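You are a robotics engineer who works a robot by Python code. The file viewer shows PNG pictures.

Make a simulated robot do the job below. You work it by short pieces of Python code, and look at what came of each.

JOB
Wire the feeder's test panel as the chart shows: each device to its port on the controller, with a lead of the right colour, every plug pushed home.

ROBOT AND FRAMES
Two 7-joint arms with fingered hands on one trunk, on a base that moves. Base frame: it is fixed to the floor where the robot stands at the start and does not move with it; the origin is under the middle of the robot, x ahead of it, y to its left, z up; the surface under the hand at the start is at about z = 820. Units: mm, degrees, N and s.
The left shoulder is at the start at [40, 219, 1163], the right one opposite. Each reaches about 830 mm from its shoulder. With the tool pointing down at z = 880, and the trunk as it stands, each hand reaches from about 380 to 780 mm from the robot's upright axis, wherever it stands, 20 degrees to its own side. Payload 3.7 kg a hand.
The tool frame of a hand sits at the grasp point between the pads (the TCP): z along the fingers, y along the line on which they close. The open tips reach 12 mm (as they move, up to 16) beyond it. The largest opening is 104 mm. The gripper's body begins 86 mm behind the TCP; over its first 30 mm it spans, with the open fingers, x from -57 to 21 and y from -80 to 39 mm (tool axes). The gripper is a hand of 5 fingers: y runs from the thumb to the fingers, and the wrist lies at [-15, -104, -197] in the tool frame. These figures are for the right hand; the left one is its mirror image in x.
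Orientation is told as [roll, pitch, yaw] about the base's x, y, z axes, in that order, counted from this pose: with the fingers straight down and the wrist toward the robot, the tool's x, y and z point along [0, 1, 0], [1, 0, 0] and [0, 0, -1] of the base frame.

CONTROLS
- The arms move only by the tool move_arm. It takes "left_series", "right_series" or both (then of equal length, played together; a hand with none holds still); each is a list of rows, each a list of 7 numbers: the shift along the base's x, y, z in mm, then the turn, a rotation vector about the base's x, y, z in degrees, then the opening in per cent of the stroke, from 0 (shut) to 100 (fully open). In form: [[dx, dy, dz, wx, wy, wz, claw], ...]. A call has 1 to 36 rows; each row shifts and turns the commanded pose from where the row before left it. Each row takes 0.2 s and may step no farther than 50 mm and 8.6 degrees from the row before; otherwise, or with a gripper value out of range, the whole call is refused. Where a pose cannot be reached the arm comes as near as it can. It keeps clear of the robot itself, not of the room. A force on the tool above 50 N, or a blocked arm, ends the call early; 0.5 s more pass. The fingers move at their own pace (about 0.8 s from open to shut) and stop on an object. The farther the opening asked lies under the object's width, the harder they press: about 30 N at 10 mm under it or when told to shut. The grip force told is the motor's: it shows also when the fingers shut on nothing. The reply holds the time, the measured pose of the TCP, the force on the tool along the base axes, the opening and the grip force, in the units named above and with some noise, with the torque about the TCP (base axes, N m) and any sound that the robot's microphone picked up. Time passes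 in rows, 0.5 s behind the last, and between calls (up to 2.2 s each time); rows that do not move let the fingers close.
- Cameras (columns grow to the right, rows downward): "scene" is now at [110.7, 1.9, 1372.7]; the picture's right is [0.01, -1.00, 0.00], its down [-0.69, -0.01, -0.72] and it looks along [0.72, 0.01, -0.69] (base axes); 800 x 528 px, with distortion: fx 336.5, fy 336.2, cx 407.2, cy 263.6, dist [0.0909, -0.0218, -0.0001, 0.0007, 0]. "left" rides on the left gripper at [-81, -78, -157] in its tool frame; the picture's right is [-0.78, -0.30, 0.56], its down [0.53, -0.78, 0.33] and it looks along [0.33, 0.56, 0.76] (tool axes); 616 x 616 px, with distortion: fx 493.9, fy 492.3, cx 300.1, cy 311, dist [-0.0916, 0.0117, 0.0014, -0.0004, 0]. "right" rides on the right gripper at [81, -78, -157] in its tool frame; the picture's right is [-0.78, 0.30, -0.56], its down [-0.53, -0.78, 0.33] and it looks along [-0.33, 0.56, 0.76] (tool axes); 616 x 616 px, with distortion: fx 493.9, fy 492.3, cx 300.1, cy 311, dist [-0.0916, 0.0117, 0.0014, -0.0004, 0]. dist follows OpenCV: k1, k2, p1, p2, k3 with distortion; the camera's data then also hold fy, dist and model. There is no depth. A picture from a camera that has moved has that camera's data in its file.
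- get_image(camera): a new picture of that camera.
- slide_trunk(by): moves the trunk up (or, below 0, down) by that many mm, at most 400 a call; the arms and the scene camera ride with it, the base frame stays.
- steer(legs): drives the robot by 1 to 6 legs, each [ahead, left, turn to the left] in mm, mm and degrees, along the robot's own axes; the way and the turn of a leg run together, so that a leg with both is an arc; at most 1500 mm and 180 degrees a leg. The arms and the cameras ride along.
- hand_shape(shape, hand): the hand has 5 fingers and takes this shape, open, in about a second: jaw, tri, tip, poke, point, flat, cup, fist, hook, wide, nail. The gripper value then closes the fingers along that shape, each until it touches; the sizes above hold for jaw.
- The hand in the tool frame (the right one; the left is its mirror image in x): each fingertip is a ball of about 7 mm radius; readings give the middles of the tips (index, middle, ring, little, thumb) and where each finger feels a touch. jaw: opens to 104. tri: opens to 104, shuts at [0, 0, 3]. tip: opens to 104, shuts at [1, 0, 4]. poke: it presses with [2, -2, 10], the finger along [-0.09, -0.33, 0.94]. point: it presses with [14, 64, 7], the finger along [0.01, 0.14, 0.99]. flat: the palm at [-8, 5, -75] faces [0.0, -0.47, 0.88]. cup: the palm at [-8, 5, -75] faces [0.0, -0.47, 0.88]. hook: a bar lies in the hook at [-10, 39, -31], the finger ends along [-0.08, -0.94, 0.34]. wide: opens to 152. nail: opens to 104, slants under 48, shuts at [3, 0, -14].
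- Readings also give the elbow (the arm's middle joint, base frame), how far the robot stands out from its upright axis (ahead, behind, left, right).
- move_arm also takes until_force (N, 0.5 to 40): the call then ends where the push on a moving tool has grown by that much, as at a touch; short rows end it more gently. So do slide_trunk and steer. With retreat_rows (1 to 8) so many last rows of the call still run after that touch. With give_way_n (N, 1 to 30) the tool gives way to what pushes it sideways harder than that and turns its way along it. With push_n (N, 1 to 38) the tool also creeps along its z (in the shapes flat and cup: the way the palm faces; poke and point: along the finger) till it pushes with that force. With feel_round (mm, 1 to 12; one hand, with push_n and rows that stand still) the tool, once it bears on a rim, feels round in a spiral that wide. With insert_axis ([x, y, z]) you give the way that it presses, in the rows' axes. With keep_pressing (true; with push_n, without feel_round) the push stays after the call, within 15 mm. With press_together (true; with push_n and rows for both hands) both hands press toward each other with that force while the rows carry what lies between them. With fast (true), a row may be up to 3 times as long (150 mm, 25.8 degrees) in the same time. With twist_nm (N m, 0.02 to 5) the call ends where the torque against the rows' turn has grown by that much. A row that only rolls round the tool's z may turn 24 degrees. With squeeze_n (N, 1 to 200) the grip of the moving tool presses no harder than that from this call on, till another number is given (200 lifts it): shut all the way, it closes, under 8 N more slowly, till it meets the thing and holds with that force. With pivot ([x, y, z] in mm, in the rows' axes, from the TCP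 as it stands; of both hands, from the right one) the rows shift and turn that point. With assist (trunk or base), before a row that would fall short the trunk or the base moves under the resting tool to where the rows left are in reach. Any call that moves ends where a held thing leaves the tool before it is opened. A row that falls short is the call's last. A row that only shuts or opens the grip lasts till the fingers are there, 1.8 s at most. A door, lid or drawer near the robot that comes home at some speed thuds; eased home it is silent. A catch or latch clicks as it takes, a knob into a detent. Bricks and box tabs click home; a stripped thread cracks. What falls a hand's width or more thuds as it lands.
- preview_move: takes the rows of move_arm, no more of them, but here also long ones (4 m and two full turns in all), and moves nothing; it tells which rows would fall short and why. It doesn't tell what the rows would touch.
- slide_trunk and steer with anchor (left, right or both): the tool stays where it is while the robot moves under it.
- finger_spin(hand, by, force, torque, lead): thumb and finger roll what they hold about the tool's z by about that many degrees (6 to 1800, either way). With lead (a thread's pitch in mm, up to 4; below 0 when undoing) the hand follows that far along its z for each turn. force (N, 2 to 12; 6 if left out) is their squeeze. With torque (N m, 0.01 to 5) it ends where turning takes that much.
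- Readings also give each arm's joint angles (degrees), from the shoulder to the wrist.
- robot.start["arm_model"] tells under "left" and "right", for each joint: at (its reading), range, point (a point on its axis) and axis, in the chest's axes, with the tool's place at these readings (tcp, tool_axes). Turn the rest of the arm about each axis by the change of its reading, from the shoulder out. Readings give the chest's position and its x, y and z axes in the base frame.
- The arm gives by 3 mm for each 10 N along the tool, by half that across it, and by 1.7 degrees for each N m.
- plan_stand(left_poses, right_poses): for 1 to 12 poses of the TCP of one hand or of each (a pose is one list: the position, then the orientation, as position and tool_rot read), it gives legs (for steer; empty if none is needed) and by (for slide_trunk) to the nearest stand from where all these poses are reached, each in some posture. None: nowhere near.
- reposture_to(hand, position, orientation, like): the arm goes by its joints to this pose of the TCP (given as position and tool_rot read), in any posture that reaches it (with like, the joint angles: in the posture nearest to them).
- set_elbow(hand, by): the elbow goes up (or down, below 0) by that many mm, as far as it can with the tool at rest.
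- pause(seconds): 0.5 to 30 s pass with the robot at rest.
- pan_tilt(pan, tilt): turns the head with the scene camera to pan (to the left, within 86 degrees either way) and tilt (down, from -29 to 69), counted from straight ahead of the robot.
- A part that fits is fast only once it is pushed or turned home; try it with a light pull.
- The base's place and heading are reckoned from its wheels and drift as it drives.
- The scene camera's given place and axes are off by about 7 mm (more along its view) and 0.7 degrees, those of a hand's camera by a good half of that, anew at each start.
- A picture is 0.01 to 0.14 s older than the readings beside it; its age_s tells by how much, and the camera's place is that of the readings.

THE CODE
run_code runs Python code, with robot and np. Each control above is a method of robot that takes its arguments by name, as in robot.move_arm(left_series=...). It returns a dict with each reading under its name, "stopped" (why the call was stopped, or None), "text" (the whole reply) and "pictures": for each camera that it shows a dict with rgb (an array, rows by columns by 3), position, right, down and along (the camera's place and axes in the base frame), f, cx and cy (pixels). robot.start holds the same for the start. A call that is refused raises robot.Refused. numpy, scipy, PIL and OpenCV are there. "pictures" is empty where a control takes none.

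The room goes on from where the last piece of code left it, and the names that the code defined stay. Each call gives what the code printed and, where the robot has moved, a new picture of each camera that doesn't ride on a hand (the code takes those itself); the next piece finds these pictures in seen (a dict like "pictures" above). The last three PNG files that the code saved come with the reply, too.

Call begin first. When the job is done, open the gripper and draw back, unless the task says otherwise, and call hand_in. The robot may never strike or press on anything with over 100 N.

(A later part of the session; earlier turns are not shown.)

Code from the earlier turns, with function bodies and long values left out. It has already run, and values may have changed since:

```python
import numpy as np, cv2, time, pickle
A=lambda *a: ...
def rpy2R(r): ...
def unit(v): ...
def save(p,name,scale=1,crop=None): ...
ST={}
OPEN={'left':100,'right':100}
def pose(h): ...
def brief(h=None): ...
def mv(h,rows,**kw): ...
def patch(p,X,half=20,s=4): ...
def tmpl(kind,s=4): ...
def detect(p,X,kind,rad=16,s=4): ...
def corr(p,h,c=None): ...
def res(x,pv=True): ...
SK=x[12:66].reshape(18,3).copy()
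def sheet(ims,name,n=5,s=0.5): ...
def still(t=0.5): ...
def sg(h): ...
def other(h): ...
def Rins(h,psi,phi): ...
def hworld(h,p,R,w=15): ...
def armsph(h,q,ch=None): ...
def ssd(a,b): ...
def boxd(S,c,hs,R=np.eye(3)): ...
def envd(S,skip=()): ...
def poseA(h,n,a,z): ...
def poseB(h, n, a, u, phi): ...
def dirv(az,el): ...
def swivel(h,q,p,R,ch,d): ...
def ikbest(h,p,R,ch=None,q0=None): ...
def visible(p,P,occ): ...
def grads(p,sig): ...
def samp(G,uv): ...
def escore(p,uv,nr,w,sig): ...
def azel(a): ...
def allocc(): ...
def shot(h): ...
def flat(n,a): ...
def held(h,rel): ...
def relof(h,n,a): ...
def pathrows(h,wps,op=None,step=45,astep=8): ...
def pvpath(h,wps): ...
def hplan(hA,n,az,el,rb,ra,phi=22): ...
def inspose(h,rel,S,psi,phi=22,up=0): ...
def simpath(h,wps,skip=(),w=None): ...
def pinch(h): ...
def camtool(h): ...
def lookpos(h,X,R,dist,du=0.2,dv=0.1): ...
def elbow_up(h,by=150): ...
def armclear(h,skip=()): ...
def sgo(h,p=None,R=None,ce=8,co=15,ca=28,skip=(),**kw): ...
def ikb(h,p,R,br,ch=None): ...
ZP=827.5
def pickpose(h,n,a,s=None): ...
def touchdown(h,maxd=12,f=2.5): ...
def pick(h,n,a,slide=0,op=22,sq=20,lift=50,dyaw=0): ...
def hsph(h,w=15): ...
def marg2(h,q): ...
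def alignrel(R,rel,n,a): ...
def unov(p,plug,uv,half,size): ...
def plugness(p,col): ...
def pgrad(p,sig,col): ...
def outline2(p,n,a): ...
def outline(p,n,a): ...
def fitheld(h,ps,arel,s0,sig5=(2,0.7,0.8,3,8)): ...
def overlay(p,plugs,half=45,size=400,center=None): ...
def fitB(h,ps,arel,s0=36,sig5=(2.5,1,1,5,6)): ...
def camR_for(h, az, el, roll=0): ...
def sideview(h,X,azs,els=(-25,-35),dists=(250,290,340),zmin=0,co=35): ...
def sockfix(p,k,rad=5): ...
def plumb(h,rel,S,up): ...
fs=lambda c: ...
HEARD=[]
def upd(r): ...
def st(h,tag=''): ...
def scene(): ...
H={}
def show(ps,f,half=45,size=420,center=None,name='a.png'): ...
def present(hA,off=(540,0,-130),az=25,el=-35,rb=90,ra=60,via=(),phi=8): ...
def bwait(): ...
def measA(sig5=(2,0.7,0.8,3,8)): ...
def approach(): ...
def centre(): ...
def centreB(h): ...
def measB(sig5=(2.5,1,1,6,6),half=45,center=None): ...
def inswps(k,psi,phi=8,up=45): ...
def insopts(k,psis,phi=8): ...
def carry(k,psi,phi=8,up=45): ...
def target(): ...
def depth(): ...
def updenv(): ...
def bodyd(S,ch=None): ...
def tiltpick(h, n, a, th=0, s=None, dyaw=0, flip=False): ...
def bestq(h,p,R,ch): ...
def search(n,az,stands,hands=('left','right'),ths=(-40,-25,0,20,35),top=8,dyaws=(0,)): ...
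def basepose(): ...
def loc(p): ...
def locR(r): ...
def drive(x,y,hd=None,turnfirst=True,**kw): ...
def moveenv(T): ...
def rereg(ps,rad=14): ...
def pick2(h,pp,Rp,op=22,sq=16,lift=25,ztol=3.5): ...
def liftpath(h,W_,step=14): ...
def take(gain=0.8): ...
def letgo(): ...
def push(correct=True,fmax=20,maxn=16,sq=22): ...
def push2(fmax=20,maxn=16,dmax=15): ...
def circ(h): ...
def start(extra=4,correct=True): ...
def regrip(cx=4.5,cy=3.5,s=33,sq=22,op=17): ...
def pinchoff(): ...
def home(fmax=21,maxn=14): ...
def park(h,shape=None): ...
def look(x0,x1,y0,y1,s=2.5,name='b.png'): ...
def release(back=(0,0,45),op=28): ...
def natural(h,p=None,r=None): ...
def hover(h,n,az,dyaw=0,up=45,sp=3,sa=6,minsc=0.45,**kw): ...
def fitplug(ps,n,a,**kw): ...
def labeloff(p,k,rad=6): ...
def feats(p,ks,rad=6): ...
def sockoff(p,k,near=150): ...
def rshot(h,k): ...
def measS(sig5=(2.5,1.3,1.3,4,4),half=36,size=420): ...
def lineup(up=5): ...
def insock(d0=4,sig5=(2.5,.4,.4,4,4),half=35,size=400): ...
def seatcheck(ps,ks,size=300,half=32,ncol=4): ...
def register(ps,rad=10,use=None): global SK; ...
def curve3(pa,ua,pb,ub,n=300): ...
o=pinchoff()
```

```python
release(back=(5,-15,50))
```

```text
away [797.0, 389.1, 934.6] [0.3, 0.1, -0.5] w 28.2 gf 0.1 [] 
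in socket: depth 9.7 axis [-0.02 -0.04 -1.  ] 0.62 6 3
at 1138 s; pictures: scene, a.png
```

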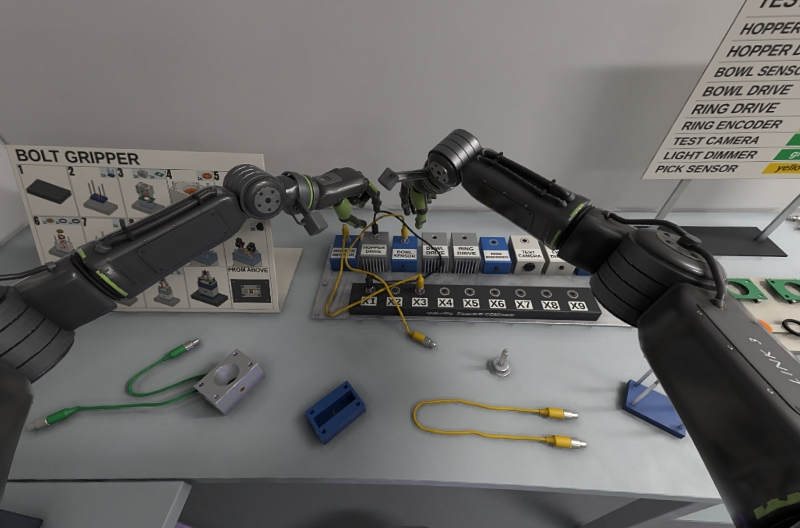

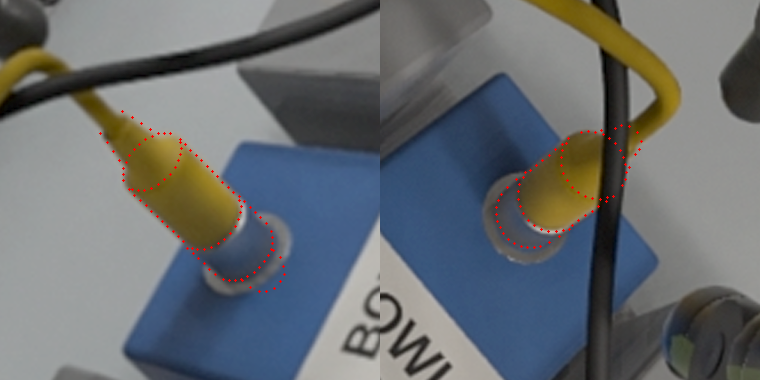

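```python
p,R=pose('left'); sgo('left',p+A(-40,20,60),step=12)
park('right','tip'); park('left','tri'); sc=look(480,880,180,620,2.2)
```

```text
at 1153 s; pictures: scene, b.png
```

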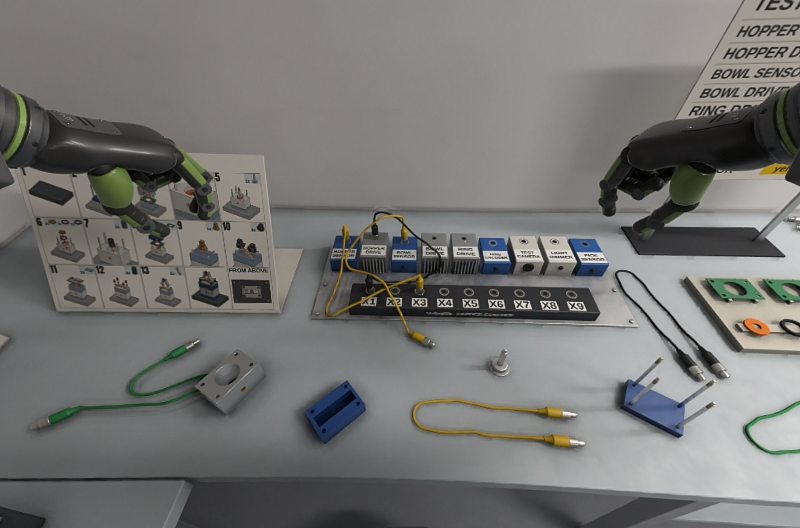

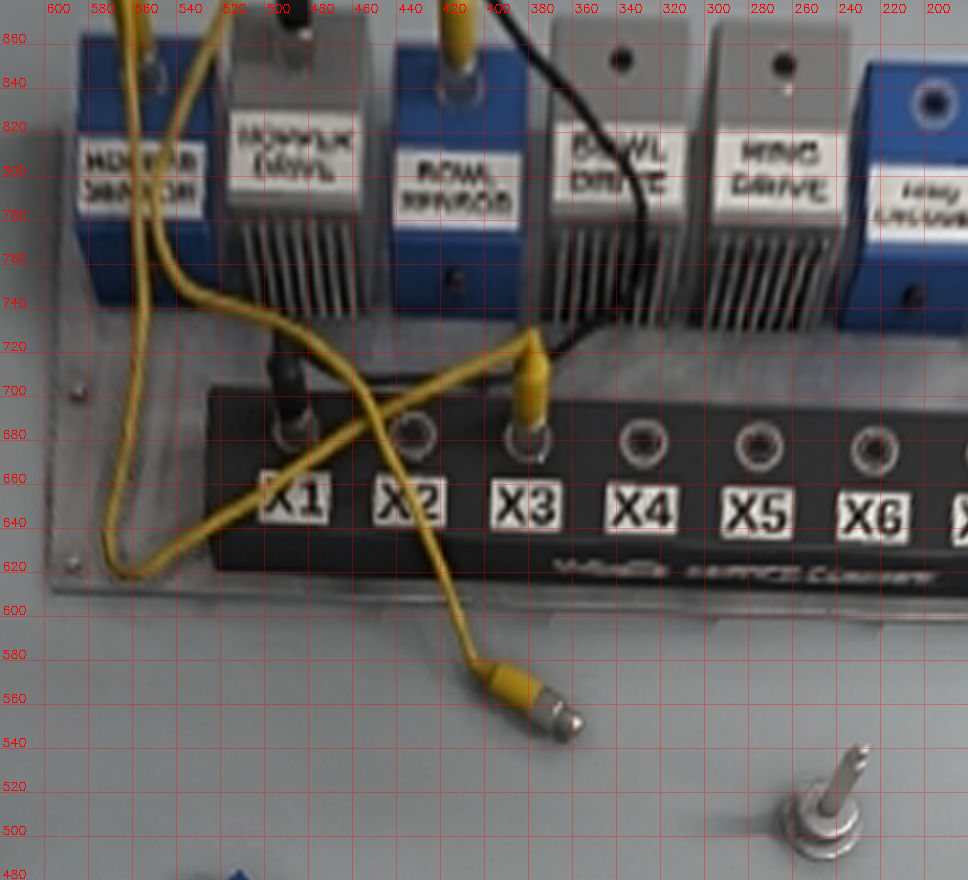

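```python
rel=(A(4,0,40),unit(A(0.13,-0.04,0.99)))
for psi in(0,20,40):
    p,R=inspose('left',rel,SK[13],psi,phi=8,up=0); print(psi,pvpath('left',[(A(620,430,1040),R),(p+A(0,0,45),R),(p-A(0,0,17),R)]))
PL=hover('right',(550,357),-122)
```

```text
0 ok
20 ok
40 ok
plug [550.97 355.81 827.5 ] [-120.6    0. ] 0.73
at 1159 s; pictures: scene, h.png
```

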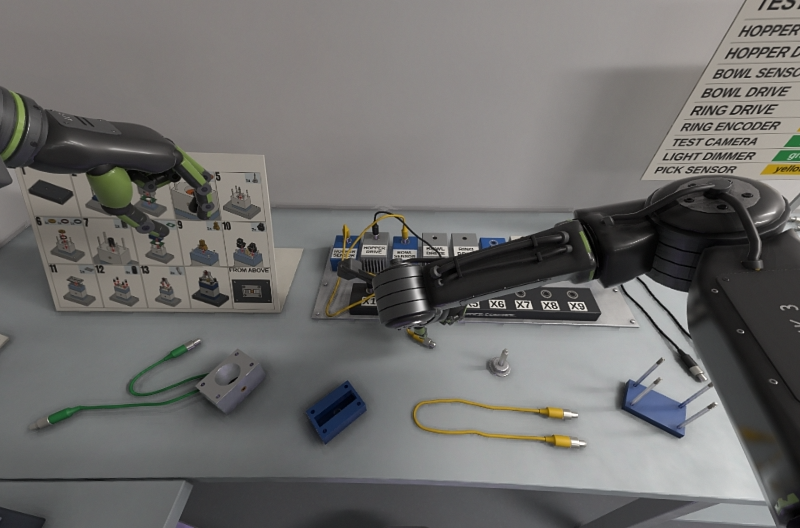

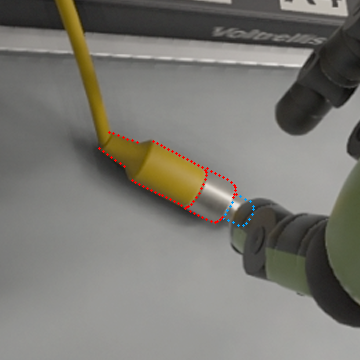

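```python
pick('right',*PL,sq=20)
present('right'); approach()
```

```text
touch True 833.0 [[2.8, 19.6, 12.1], None, None, None, None]
right p [561.2, 370.3, 833.0] rot [-0.1, 0.5, -30.5] F [0.2, 0.8, 0.2] w 8.7 gf 19.6 q [86, 14, -112, 106, 50, -92, 130] stop None
[[2.4, 9.0, 3.7], None, None, None, [-0.1, -6.2, 2.5]]
right p [560.8, 369.6, 882.2] rot [0.0, 0.5, -30.5] F [0.3, -0.1, -0.9] w 8.7 gf 19.3 q [90, 15, -107, 110, 55, -96, 128] stop None
[[2.0, 7.6, 3.2], None, None, None, [0.8, -6.6, 3.2]]
inA [-15.08   1.76   2.71] [-0.99  0.1  -0.03] 0.57 off [ 0.13 -0.02  0.28] inB [-57.66   4.06  41.47] [ 0.21 -0.07  0.98]
inA [-14.59   0.17   3.19] [-1.   -0.01 -0.02] 0.48 off [ 0.59  0.46 -0.22] inB [ 1.33 -3.88  3.24] [0.07 0.09 0.99]
at 1179 s; pictures: scene, a.png
```

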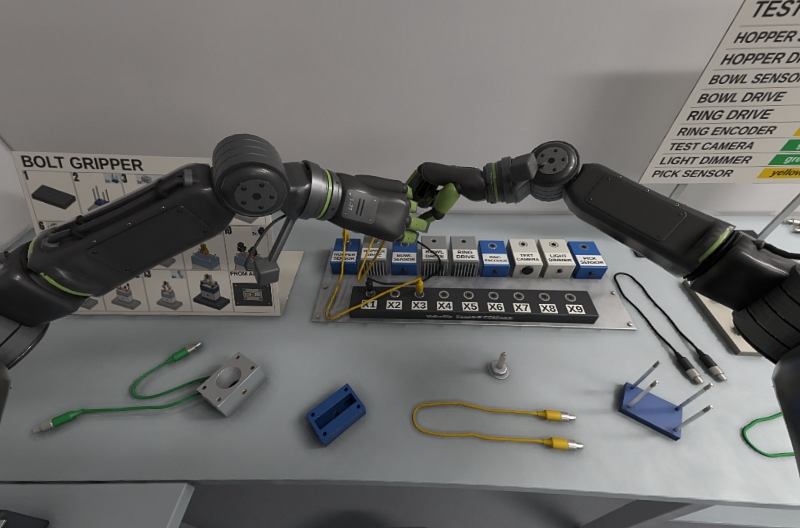

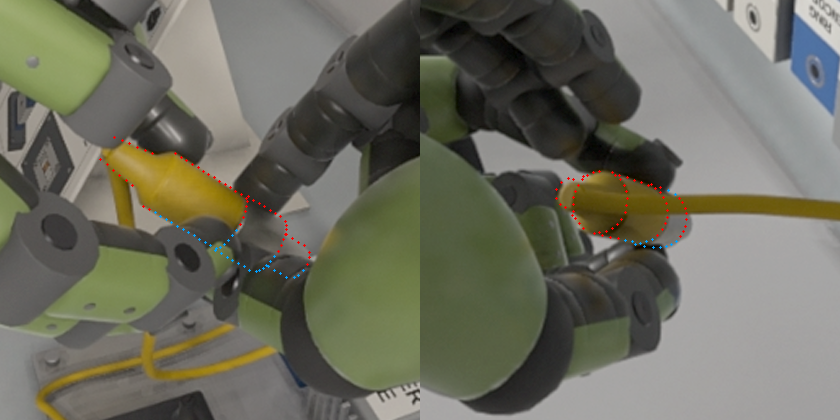

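```python
take(); insopts(13,[0,20,40])
```

```text
6% [631.0, 423.7, 1062.1] [1.28, -0.18, 0.49] w 10.5 gf 12.0 [[-5.9, 7.9, 2.2], [5.0, 4.1, 6.4], [-1.6, -5.2, 2.0]] 
    [[-8.0, 11.9, 4.6], [9.1, 7.7, 2.3], [-0.7, -9.7, 1.9]]
2.5% [631.1, 423.7, 1062.6] [0.56, -0.09, 0.97] w 8.5 gf 14.7 [[-7.1, 8.1, 3.1], [4.8, 5.1, 8.6], [-2.0, -5.9, 2.0]] 
    [[-9.1, 11.7, 3.4], [9.3, 7.0, 2.3], [-0.7, -9.7, 1.9]]
alone [631.2, 423.6, 1062.3] [0.0, -0.1, 0.2] w 6.8 gf 10.9 [[-6.8, 7.7, 3.6], [4.1, 5.3, 5.9], [-2.6, -5.3, 3.5]] 
    [[-9.1, 11.7, 3.4], [9.1, 7.2, 4.0], [-1.5, -9.8, 1.6]]
inB [-1.    1.19 41.65] [ 0.04 -0.01  1.  ] 0.48 off [-0.32 -0.36 -0.8 ]
0 hand 44 plug11 arm 107 block other -3 ok
20 hand 47 table arm 109 alu other -2 ok
40 hand 47 table arm 122 alu other -1 ok
at 1188 s; pictures: scene, a.png
```

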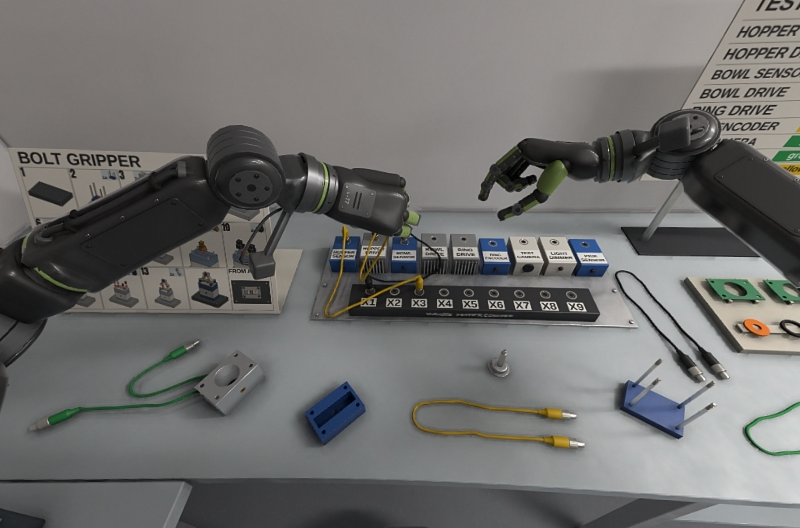

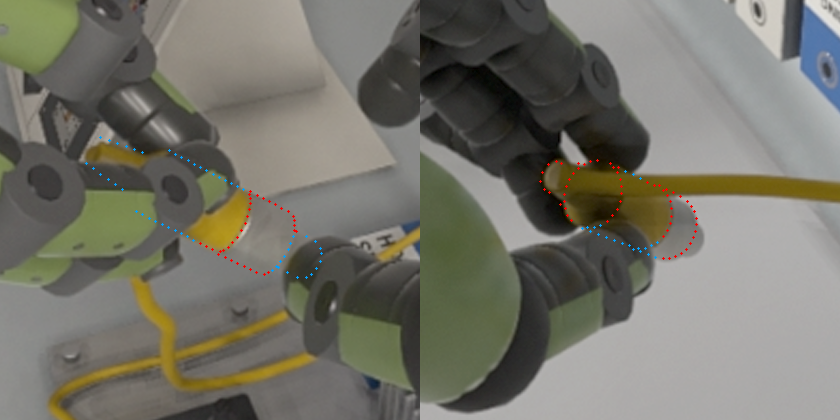

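```python
p,R=pose('right'); sgo('right',p+A(-20,-150,0)); insopts(13,[0,20,40])
H['k']=13; hB='left'; p,R=inspose(hB,H['relB'],SK[13],20,phi=8,up=0)
W=[(A(700,370,1040),R),(p+A(35,5,80),R),(p+A(0,0,30),R)]
print(pvpath(hB,W),simpath(hB,W,skip=('ctrl',)))
for w in W: sgo(hB,*w,step=14,astep=5,skip=('ctrl',))
st(hB)
sideview('right',SK[13]+A(0,0,30),[55,40,70],zmin=925,dists=(290,340,400)); measS(half=55)
```

```text
0 hand 44 plug11 arm 106 alu other 54 ok
20 hand 47 table arm 109 alu other 95 ok
40 hand 47 table arm 122 alu other 124 ok
ok ((np.float64(79.63543963942793), 'plug11'), (np.float64(135.1574781850274), 'alu'), np.float64(92.72066359248808))
 [654.0, 286.1, 925.5] [0.1, 0.4, -0.5] w 7.2 gf 9.8 [[-6.6, 9.0, 4.0], [5.2, 3.3, 3.3], [-1.2, -4.2, 3.2]] 
view 290 55 -25 -25
reg [-0.44 -0.3 ] 9 [0.6  0.83] 8 inB [ 1.09  0.15 40.4 ] [ 0.1  -0.06  0.99] 0.52 nose-sock [-0.52  2.74 30.22] axis [-0.03  0.07 -1.  ]
at 1203 s; pictures: scene, a.png
```

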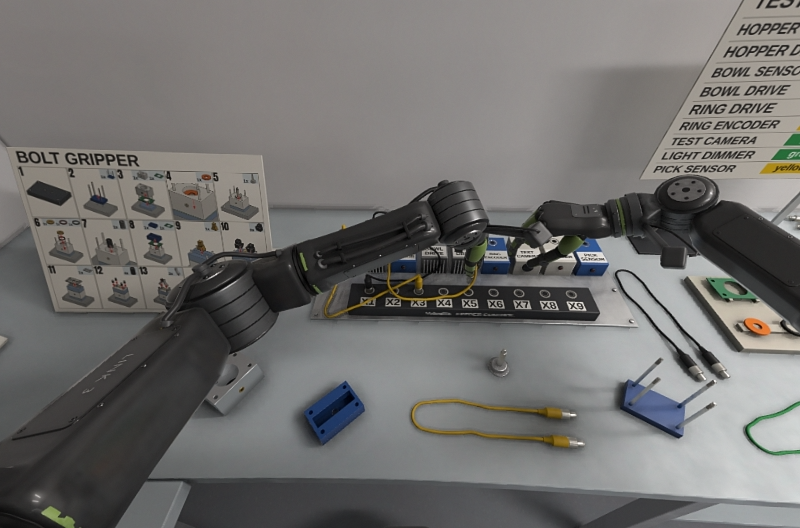

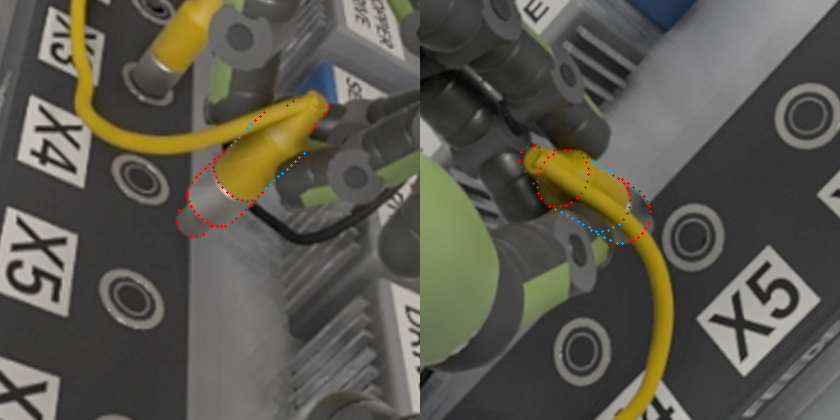

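```python
sheet([H['ps'][0],H['ps'][1]],'a.png',2,1.2)
s=scene(); save(cv2.resize(s['rgb'][200:340,310:520],None,fx=5,fy=5,interpolation=cv2.INTER_CUBIC),'b.png')
```

```text
at 1203 s; pictures: a.png, b.png
```

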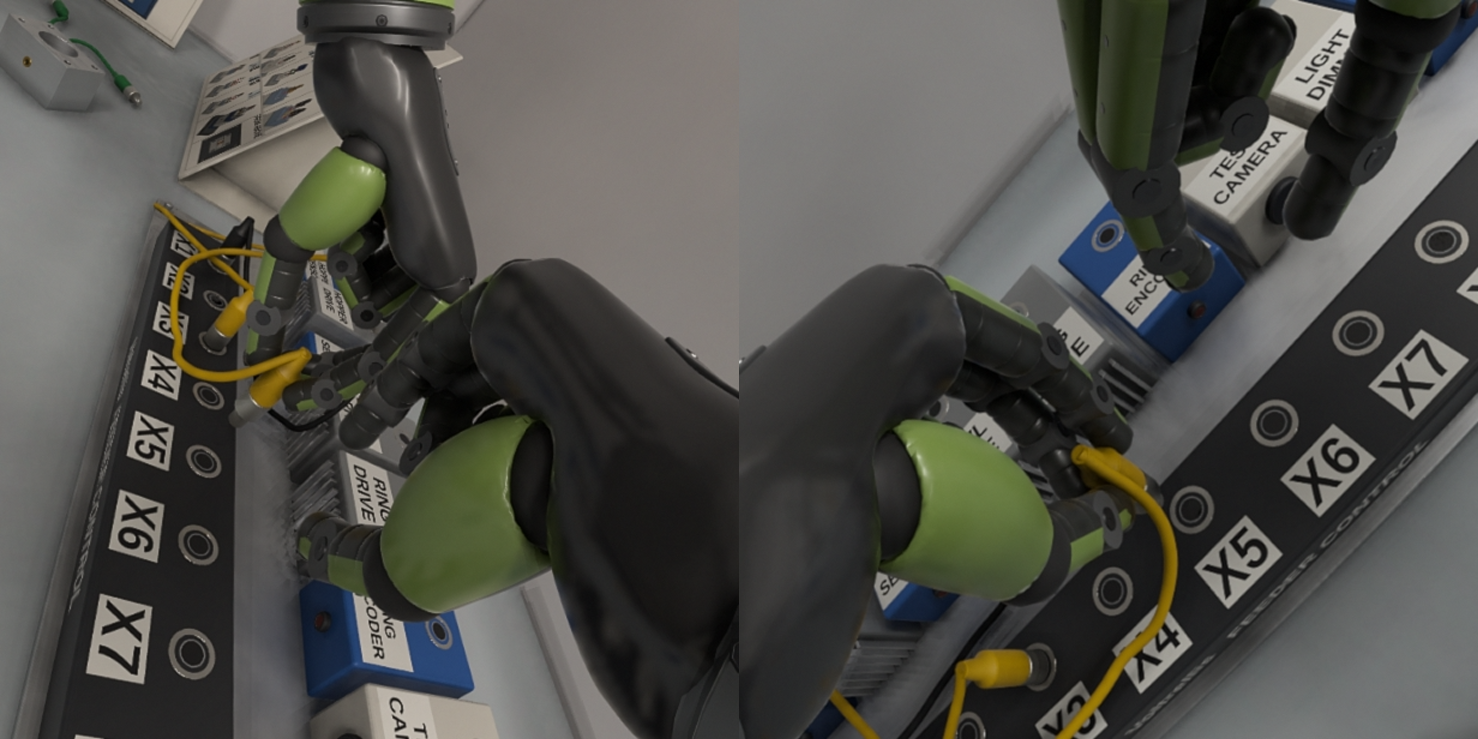

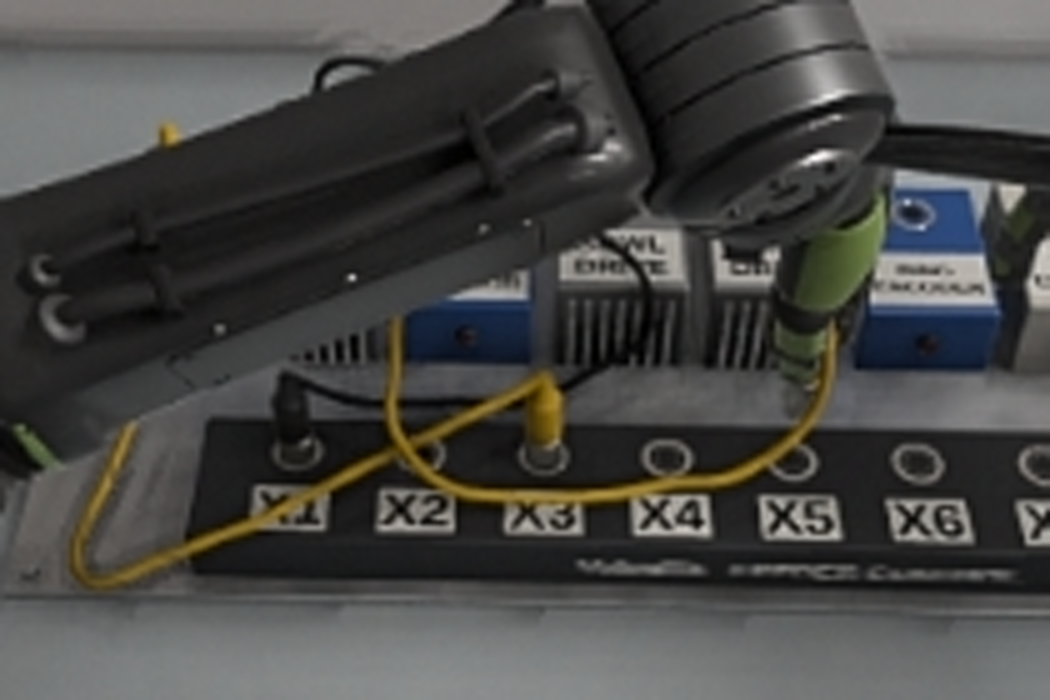

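```python
lineup()
```

```text
reg [-0.88  0.03] 8 [ 0.35 -1.35] 7 inB [-0.8   2.45 41.42] [ 0.1  -0.05  0.99] 0.44 nose-sock [-0.43  0.25  4.37] axis [ 0.    0.01 -1.  ]
 [651.4, 286.5, 900.3] [0.39, -0.24, 0.23] w 7.1 gf 9.3 [[-7.2, 8.7, 3.4], [4.3, 3.3, 3.8], [-2.5, -4.1, 2.7]]
at 1205 s; pictures: scene, a.png
```

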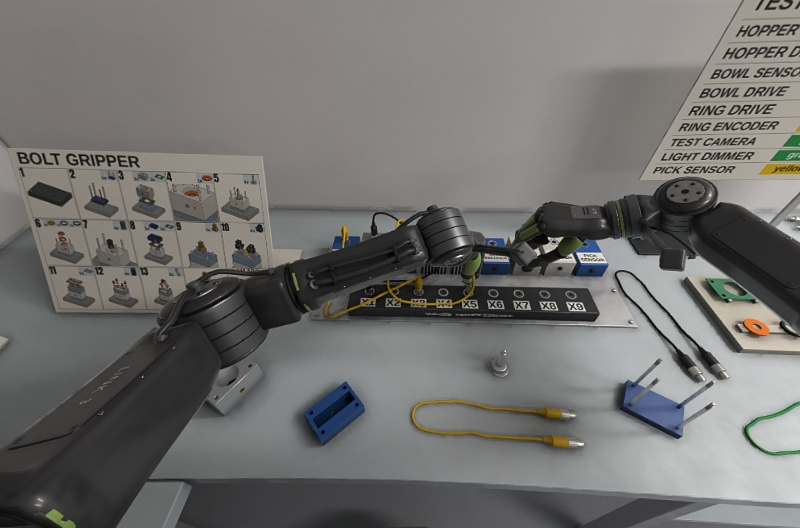

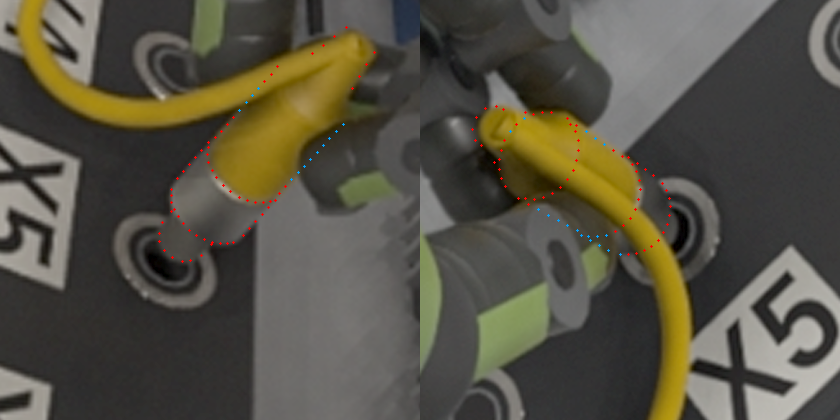

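```python
def finish():
    hB=H['hB']; start()
    if H['d']<2.5 or H['ax'][2]>-0.985: print('not entered well'); return False
    regrip(); o=pinchoff(); print('pinch',o)
    if o is None or H['d']<2.3 or ST[hB+'_gripper_force']<8 or H['ax'][2]>-0.98: print('regrip odd'); return False
    return home()
ok=finish()
```

```text
1.0:[0.2, -0.2, 1.0] 1.8:[-0.3, -0.2, 2.5] 2.2:[-0.4, -0.8, 3.5] 5.0:[-0.3, -0.9, 4.4] 7.1:[-0.2, -0.6, 6.9] 7.9:[0.0, -0.2, 6.8] 10.2:[-0.0, 0.3, 5.7]
 [651.2, 284.9, 885.7] [-0.03, 0.34, 5.66] w 4.7 gf 6.4 [[-6.3, 9.3, 3.7], [3.9, 0.6, 2.3], [-0.6, -3.0, 2.9]] 
in socket: depth 4.5 axis [ 0.02  0.08 -1.  ] 0.52 8 6
shifted [654.0, 286.9, 883.3] [0.5, 0.9, 0.8] w 18.7 gf 0.0 [] 
shut [652.9, 288.0, 881.9] [0.0, 0.2, 0.1] w 1.0 gf 14.7 [[-8.7, 12.9, 4.2], [-0.2, -0.4, 2.7]] 
    [[-10.0, 16.6, 4.5], [8.7, 1.2, 3.4], [0.4, -5.7, 2.2]]
in socket: depth 4.3 axis [-0.01  0.08 -1.  ] 0.53 8 7
pinch [2.68 0.14]
4.3:[0, 0, 0][2.7, 0.1] 4.4:[0, 1, 3][3.3, -0.7] 3.8:[0, 3, 7][3.2, -0.2] 4.9:[2, 2, 11][1.9, 0.5] 5.7:[2, 2, 12][-0.1, -1.0] 8.2:[1, 2, 12][2.9, 1.3] 10.0:[2, 3, 11][2.4, 2.0]
 [651.7, 291.8, 876.1] [2.11, 3.18, 11.33] w 1.1 gf 21.9 [[-11.6, 13.4, 4.6], [-0.4, 2.1, 1.2]] 
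no snap
in socket: depth 4.6 axis [-0.04  0.11 -0.99] 0.57 7 8
at 1224 s; pictures: scene, a.png
```

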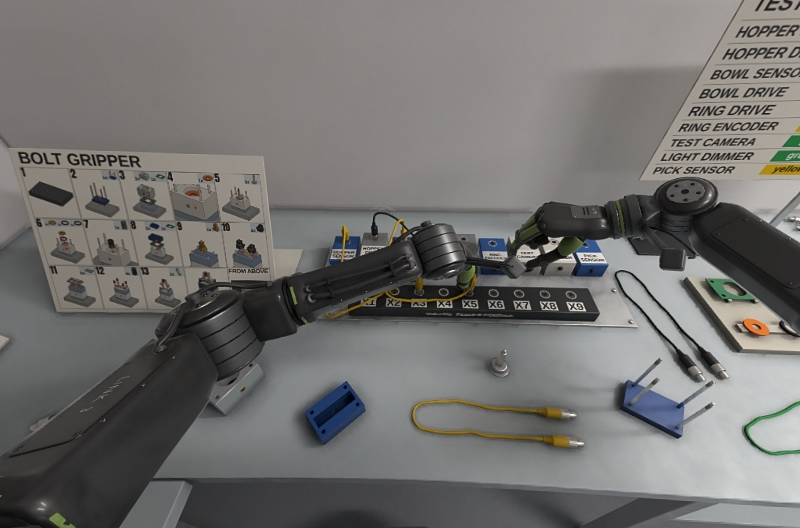

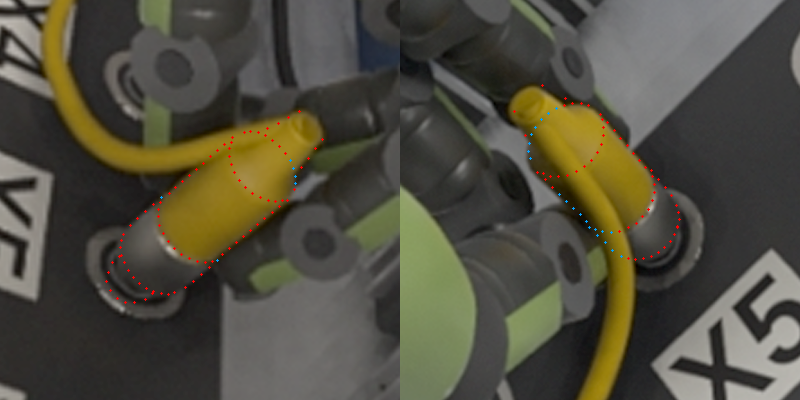

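```python
src='''
def regrip(cx=4.0,cy=3.5,s=33,sq=24,op=17):
    hB=H['hB']; F=A(ST.get(hB+'_mean force',ST[hB+'_wrist_force'])); n=int(np.clip((F[2]-5)*0.6,0,8))
    if n: mv(hB,[[0,0,1,0,0,0,OPEN[hB]]]*n)
    mv(hB,[[0,0,0,0,0,0,op]]*2); insock(d0=H['d']); p,R=pose(hB)
    lean=-A(H['ax'][0],H['ax'][1],0)*(s-H['d'])
    tgt=H['S']+A(0,0,s-H['d'])+lean*0.8-R@A(cx*sg(hB),cy,3.5); d=tgt-p
    mv(hB,[[0,0,d[2]/2,0,0,0,op]]*2+[[d[0]/2,d[1]/2,0,0,0,0,op]]*2)
    mv(hB,[[0,0,0,0,0,0,0]]*3,squeeze_n=sq); st(hB,'shut')
    insock(d0=H['d'],sig5=(1.5,.6,.6,6,6))
    lean=-A(H['ax'][0],H['ax'][1],0)*(s-H['d'])
    if np.linalg.norm(lean)>1.2:
        mv(hB,[[-lean[0]/2,-lean[1]/2,0,0,0,0,0]]*2+[[0]*7]*2); st(hB,'upright'); insock(d0=H['d'],sig5=(1.5,.6,.6,6,6))
'''
open('lib27.py','w').write(src); exec(src)
regrip(); print(pinchoff())
```

```text
in socket: depth 4.5 axis [ 0.12  0.04 -0.99] 0.57 7 7
shut [647.7, 284.7, 881.7] [1.47, 0.2, -0.12] w 6.1 gf 24.5 [[-6.8, 12.7, 4.9], [4.7, 9.0, 10.2], [-1.4, -1.7, 3.2]] 
in socket: depth 4.1 axis [ 0.02  0.05 -1.  ] 0.48 8 6
upright [647.9, 284.9, 882.1] [2.14, 0.67, -0.2] w 5.0 gf 16.7 [[-7.5, 11.3, 3.3], [4.7, 8.8, 8.4], [-0.3, 0.4, 3.2]] 
in socket: depth 4.1 axis [ 0.02  0.06 -1.  ] 0.48 8 6
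[-4.13 -3.17]
at 1232 s; pictures: scene, a.png
```

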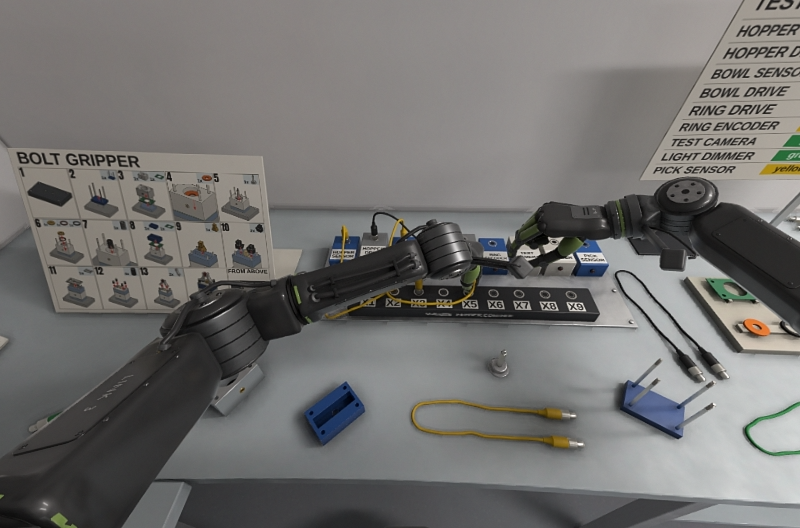

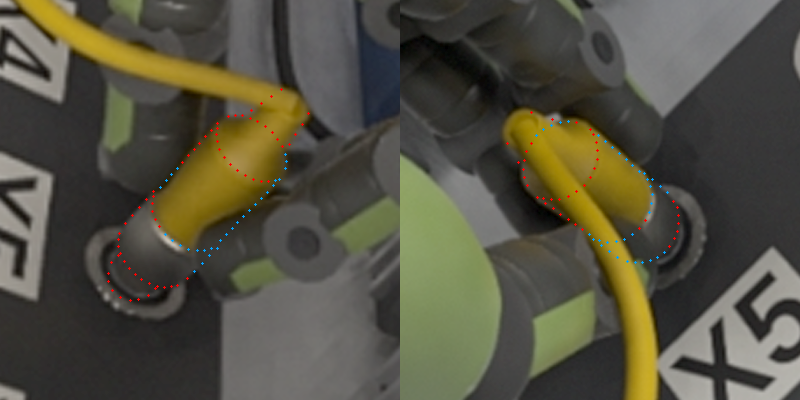

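```python
src='''
def home2(fmax=21,maxn=10,dmax=9.5):
    hB=H['hB']; Z=[0]*7; h0=len(HEARD); log=[]
    H['relB']=relof(hB,H['S']+A(0,0,-H['d']),A(0,0,-1))
    for i in range(maxn):
        F=A(ST.get(hB+'_mean force',ST[hB+'_wrist_force'])); d=depth()
        log.append('%.1f:%s g%.0f w%.0f'%(d,F.round().astype(int).tolist(),ST[hB+'_gripper_force'],ST[hB+'_grip_width']))
        snapped=any('snap' in str(h[1]) for h in HEARD[h0:])
        if (snapped and F[2]>13) or F[2]>fmax or d>(15 if snapped else dmax): break
        lat=np.clip(F[:2]*0.15*(np.abs(F[:2])>1.5),-.5,.5)
        s=1.7 if F[2]<9 else 1.0
        mv(hB,[[lat[0]/2,lat[1]/2,-s,0,0,0,0]]*2+[Z,Z])
        if ST['stopped']: print(ST['stopped']); break
    print(' '.join(log)); st(hB)
    snapped=any('snap' in str(h[1]) for h in HEARD[h0:]); print('SNAP' if snapped else 'no snap')
    if not snapped: insock(d0=H['d'],sig5=(2,.6,.6,6,6))
    return snapped
'''
open('lib27.py','a').write(src); exec(src)
ok=home2()
```

```text
4.1:[2, 1, 0] g17 w5 5.5:[5, 3, 4] g24 w4 7.2:[5, 3, 7] g24 w4 8.1:[4, 3, 11] g24 w4 8.4:[3, 3, 11] g24 w4 7.7:[4, 5, 15] g24 w4 10.2:[1, 4, 14] g24 w4
 [649.3, 286.8, 875.9] [0.78, 4.14, 14.28] w 3.7 gf 24.1 [[-7.8, 12.7, 3.5], [3.2, 5.3, 4.4], [1.2, 1.7, 2.1]] 
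no snap
in socket: depth 6.8 axis [-0.03  0.08 -1.  ] 0.44 7 6
at 1238 s; pictures: scene, a.png
```

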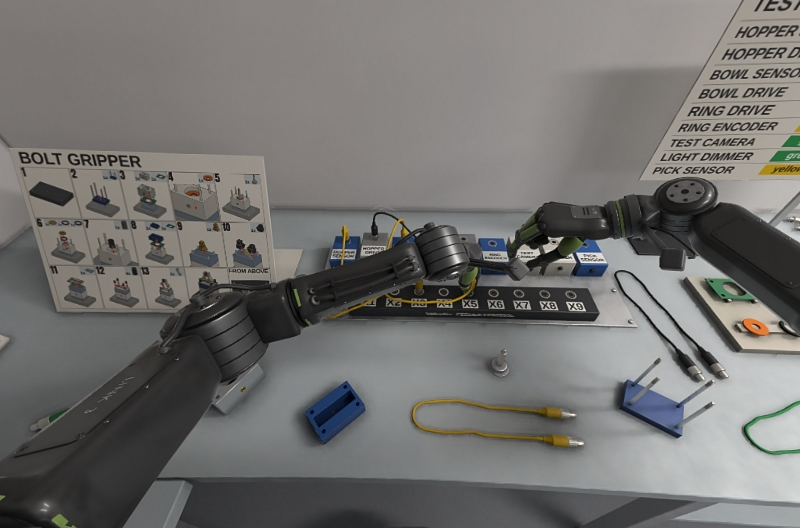

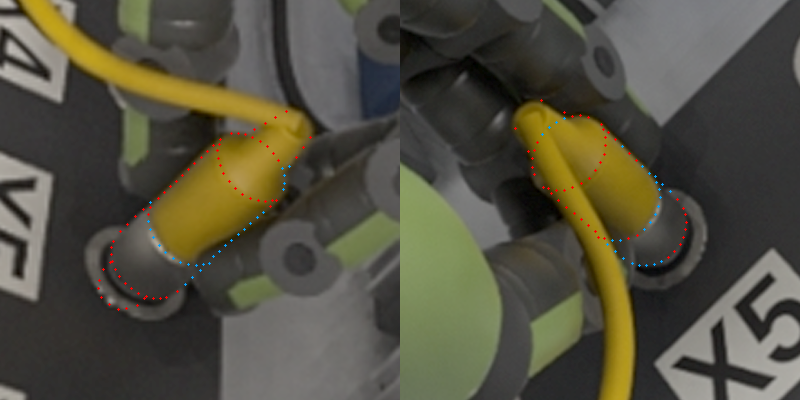

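```python
ok=home2(maxn=5,dmax=12)
if ok: release(back=(-5,12,45))
```

```text
>> heard snap
6.8:[1, 4, 14] g24 w4 8.0:[-1, 5, 16] g24 w4 11.4:[-1, 4, 16] g24 w4
 [650.1, 287.8, 871.2] [-0.74, 4.1, 15.97] w 3.7 gf 24.5 [[-7.9, 12.9, 3.9], [2.0, 4.5, 2.5], [0.3, 1.9, 2.0]] 
SNAP
away [644.5, 301.4, 910.8] [-0.3, -0.1, 0.3] w 30.0 gf 0.1 [] 
in socket: depth 10.1 axis [ 0.06 -0.   -1.  ] 0.59 8 8
at 1245 s; pictures: scene, a.png
```

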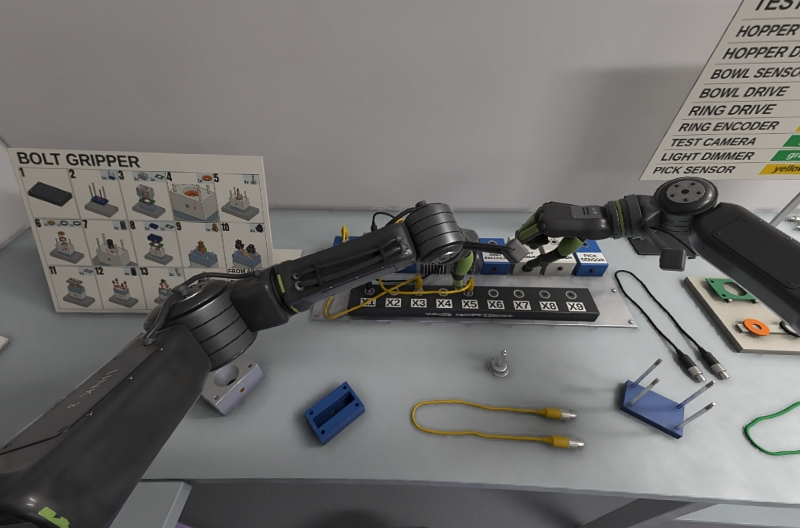

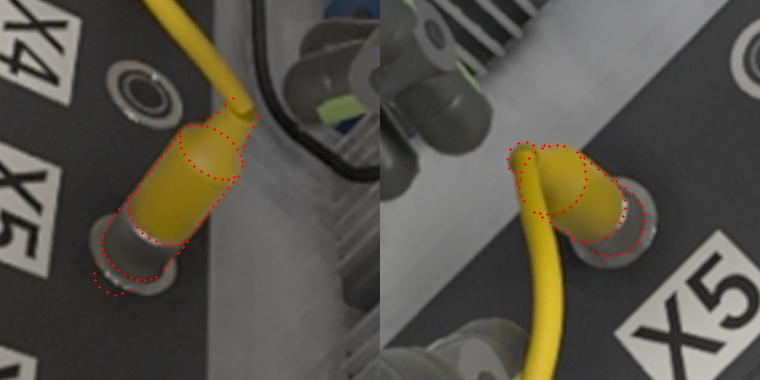

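```python
p,R=pose('left'); sgo('left',p+A(-10,10,70),step=12,skip=('plug13',),ce=0); sgo('left',A(650,420,1000)); still()
pl=shot('left'); pr=shot('right')
park('left'); sc=scene()
sheet([pl,pr],'a.png',2,1.2); save(cv2.resize(sc['rgb'][200:340,310:520],None,fx=5,fy=5,interpolation=cv2.INTER_CUBIC),'b.png')
```

```text
at 1253 s; pictures: scene, a.png, b.png
```

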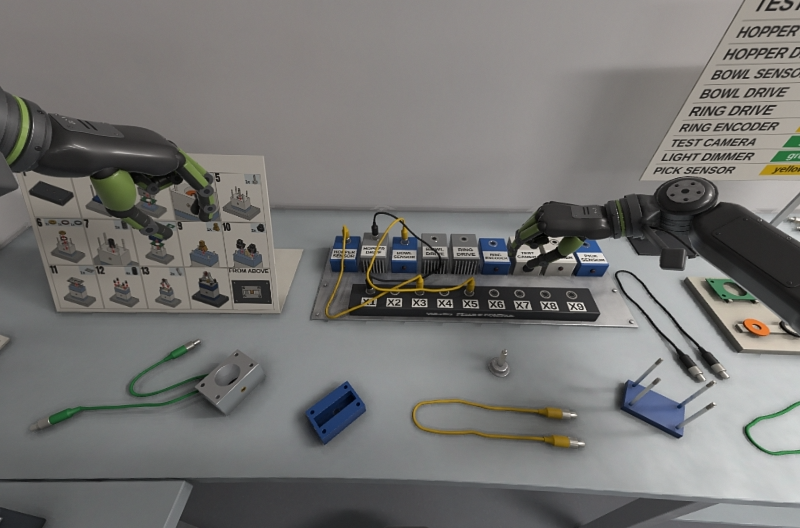

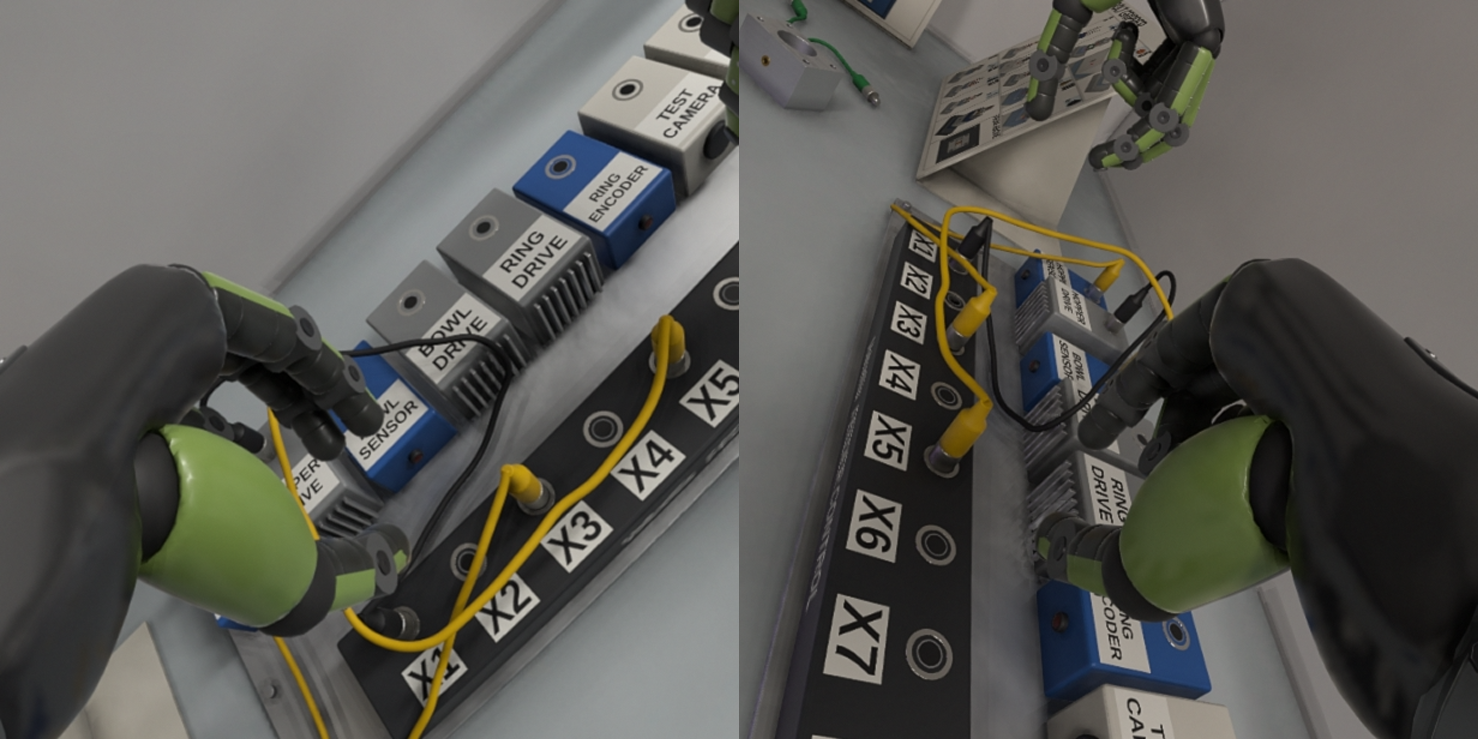

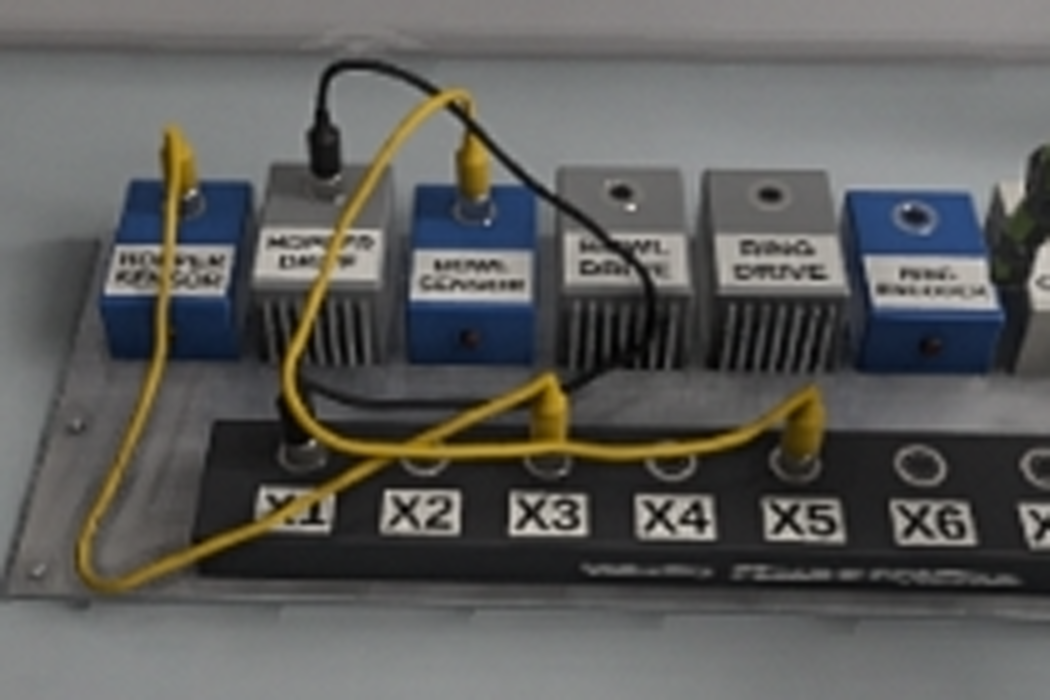

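```python
import pickle
park('right','tip'); COL='black'
drive(116,260,0); sc=look(400,800,-260,120,2.4); rereg([sc])
```

```text
base [114.2, 267.6, -0.8] None
reg 19 [ 0.45  0.23 -0.15] res 0.09 0.33
at 1259 s; pictures: scene, b.png
```

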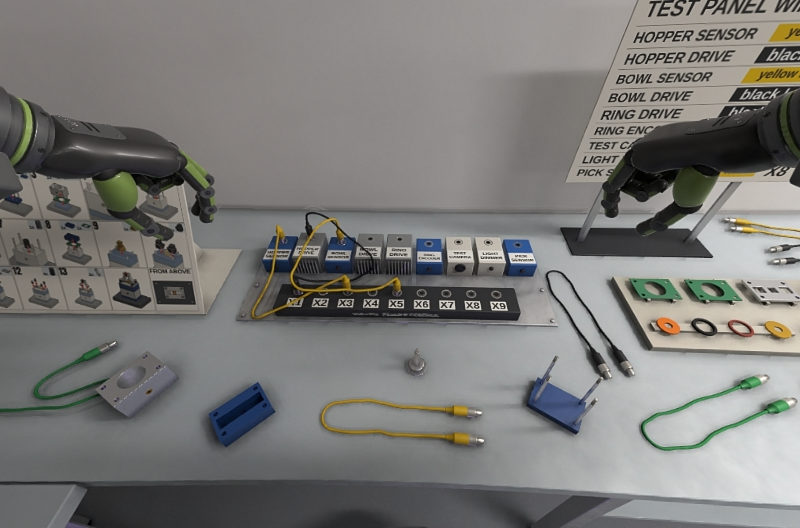

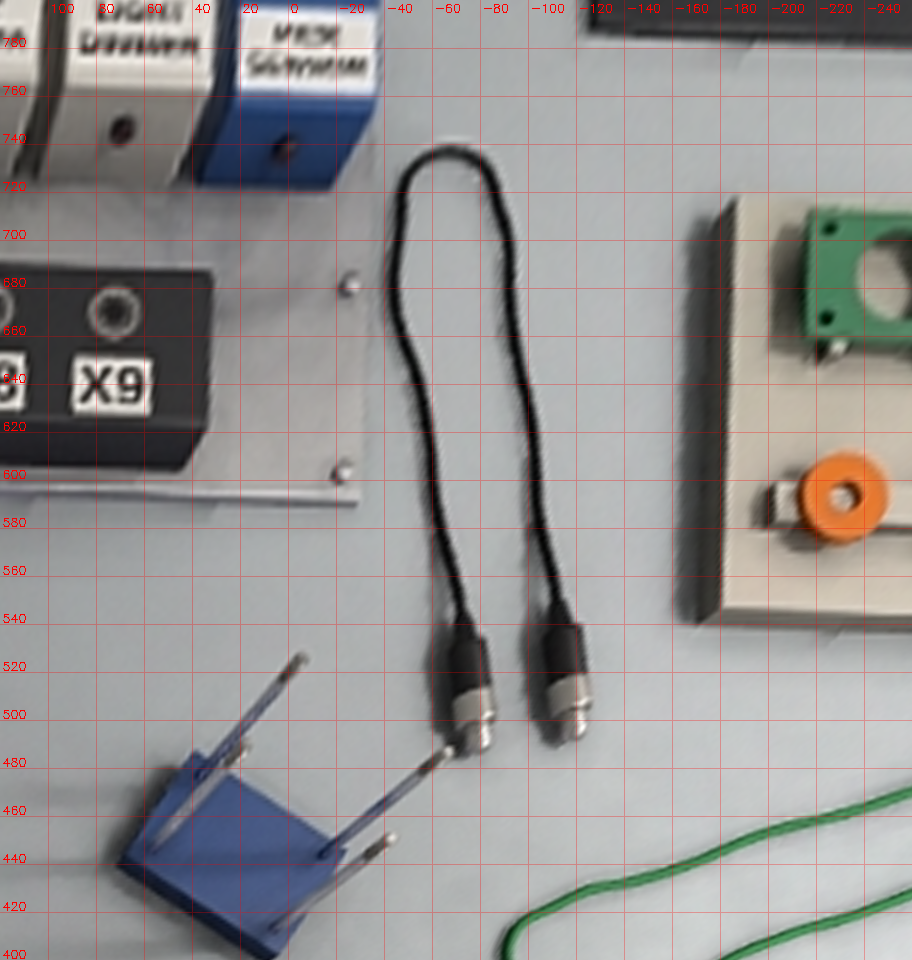

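```python
n=A(491,-119,ZP); a=dirv(-172,0); pp,Rp=pickpose('right',n,a)
W=[(A(520,-90,1080),rpy2R([0,0,-20])),(pp+A(0,0,150),Rp),(pp+A(0,0,45),Rp),(pp,Rp)]
print(pvpath('right',W),simpath('right',W,skip=('table',),w=23)); brief('right')
```

```text
ok ((np.float64(29.28087322508489), 'tray'), (np.float64(84.56729858270438), 'posts'), np.float64(328.22077574554817))
right p [546.0, -6.4, 1122.0] rot [-7.9, -5.1, 39.5] F [-0.5, 0.7, 0.3] w 22.8 gf 0.1 q [91, 74, -61, 118, 94, -75, 4] stop None
at 1259 s; pictures: scene
```

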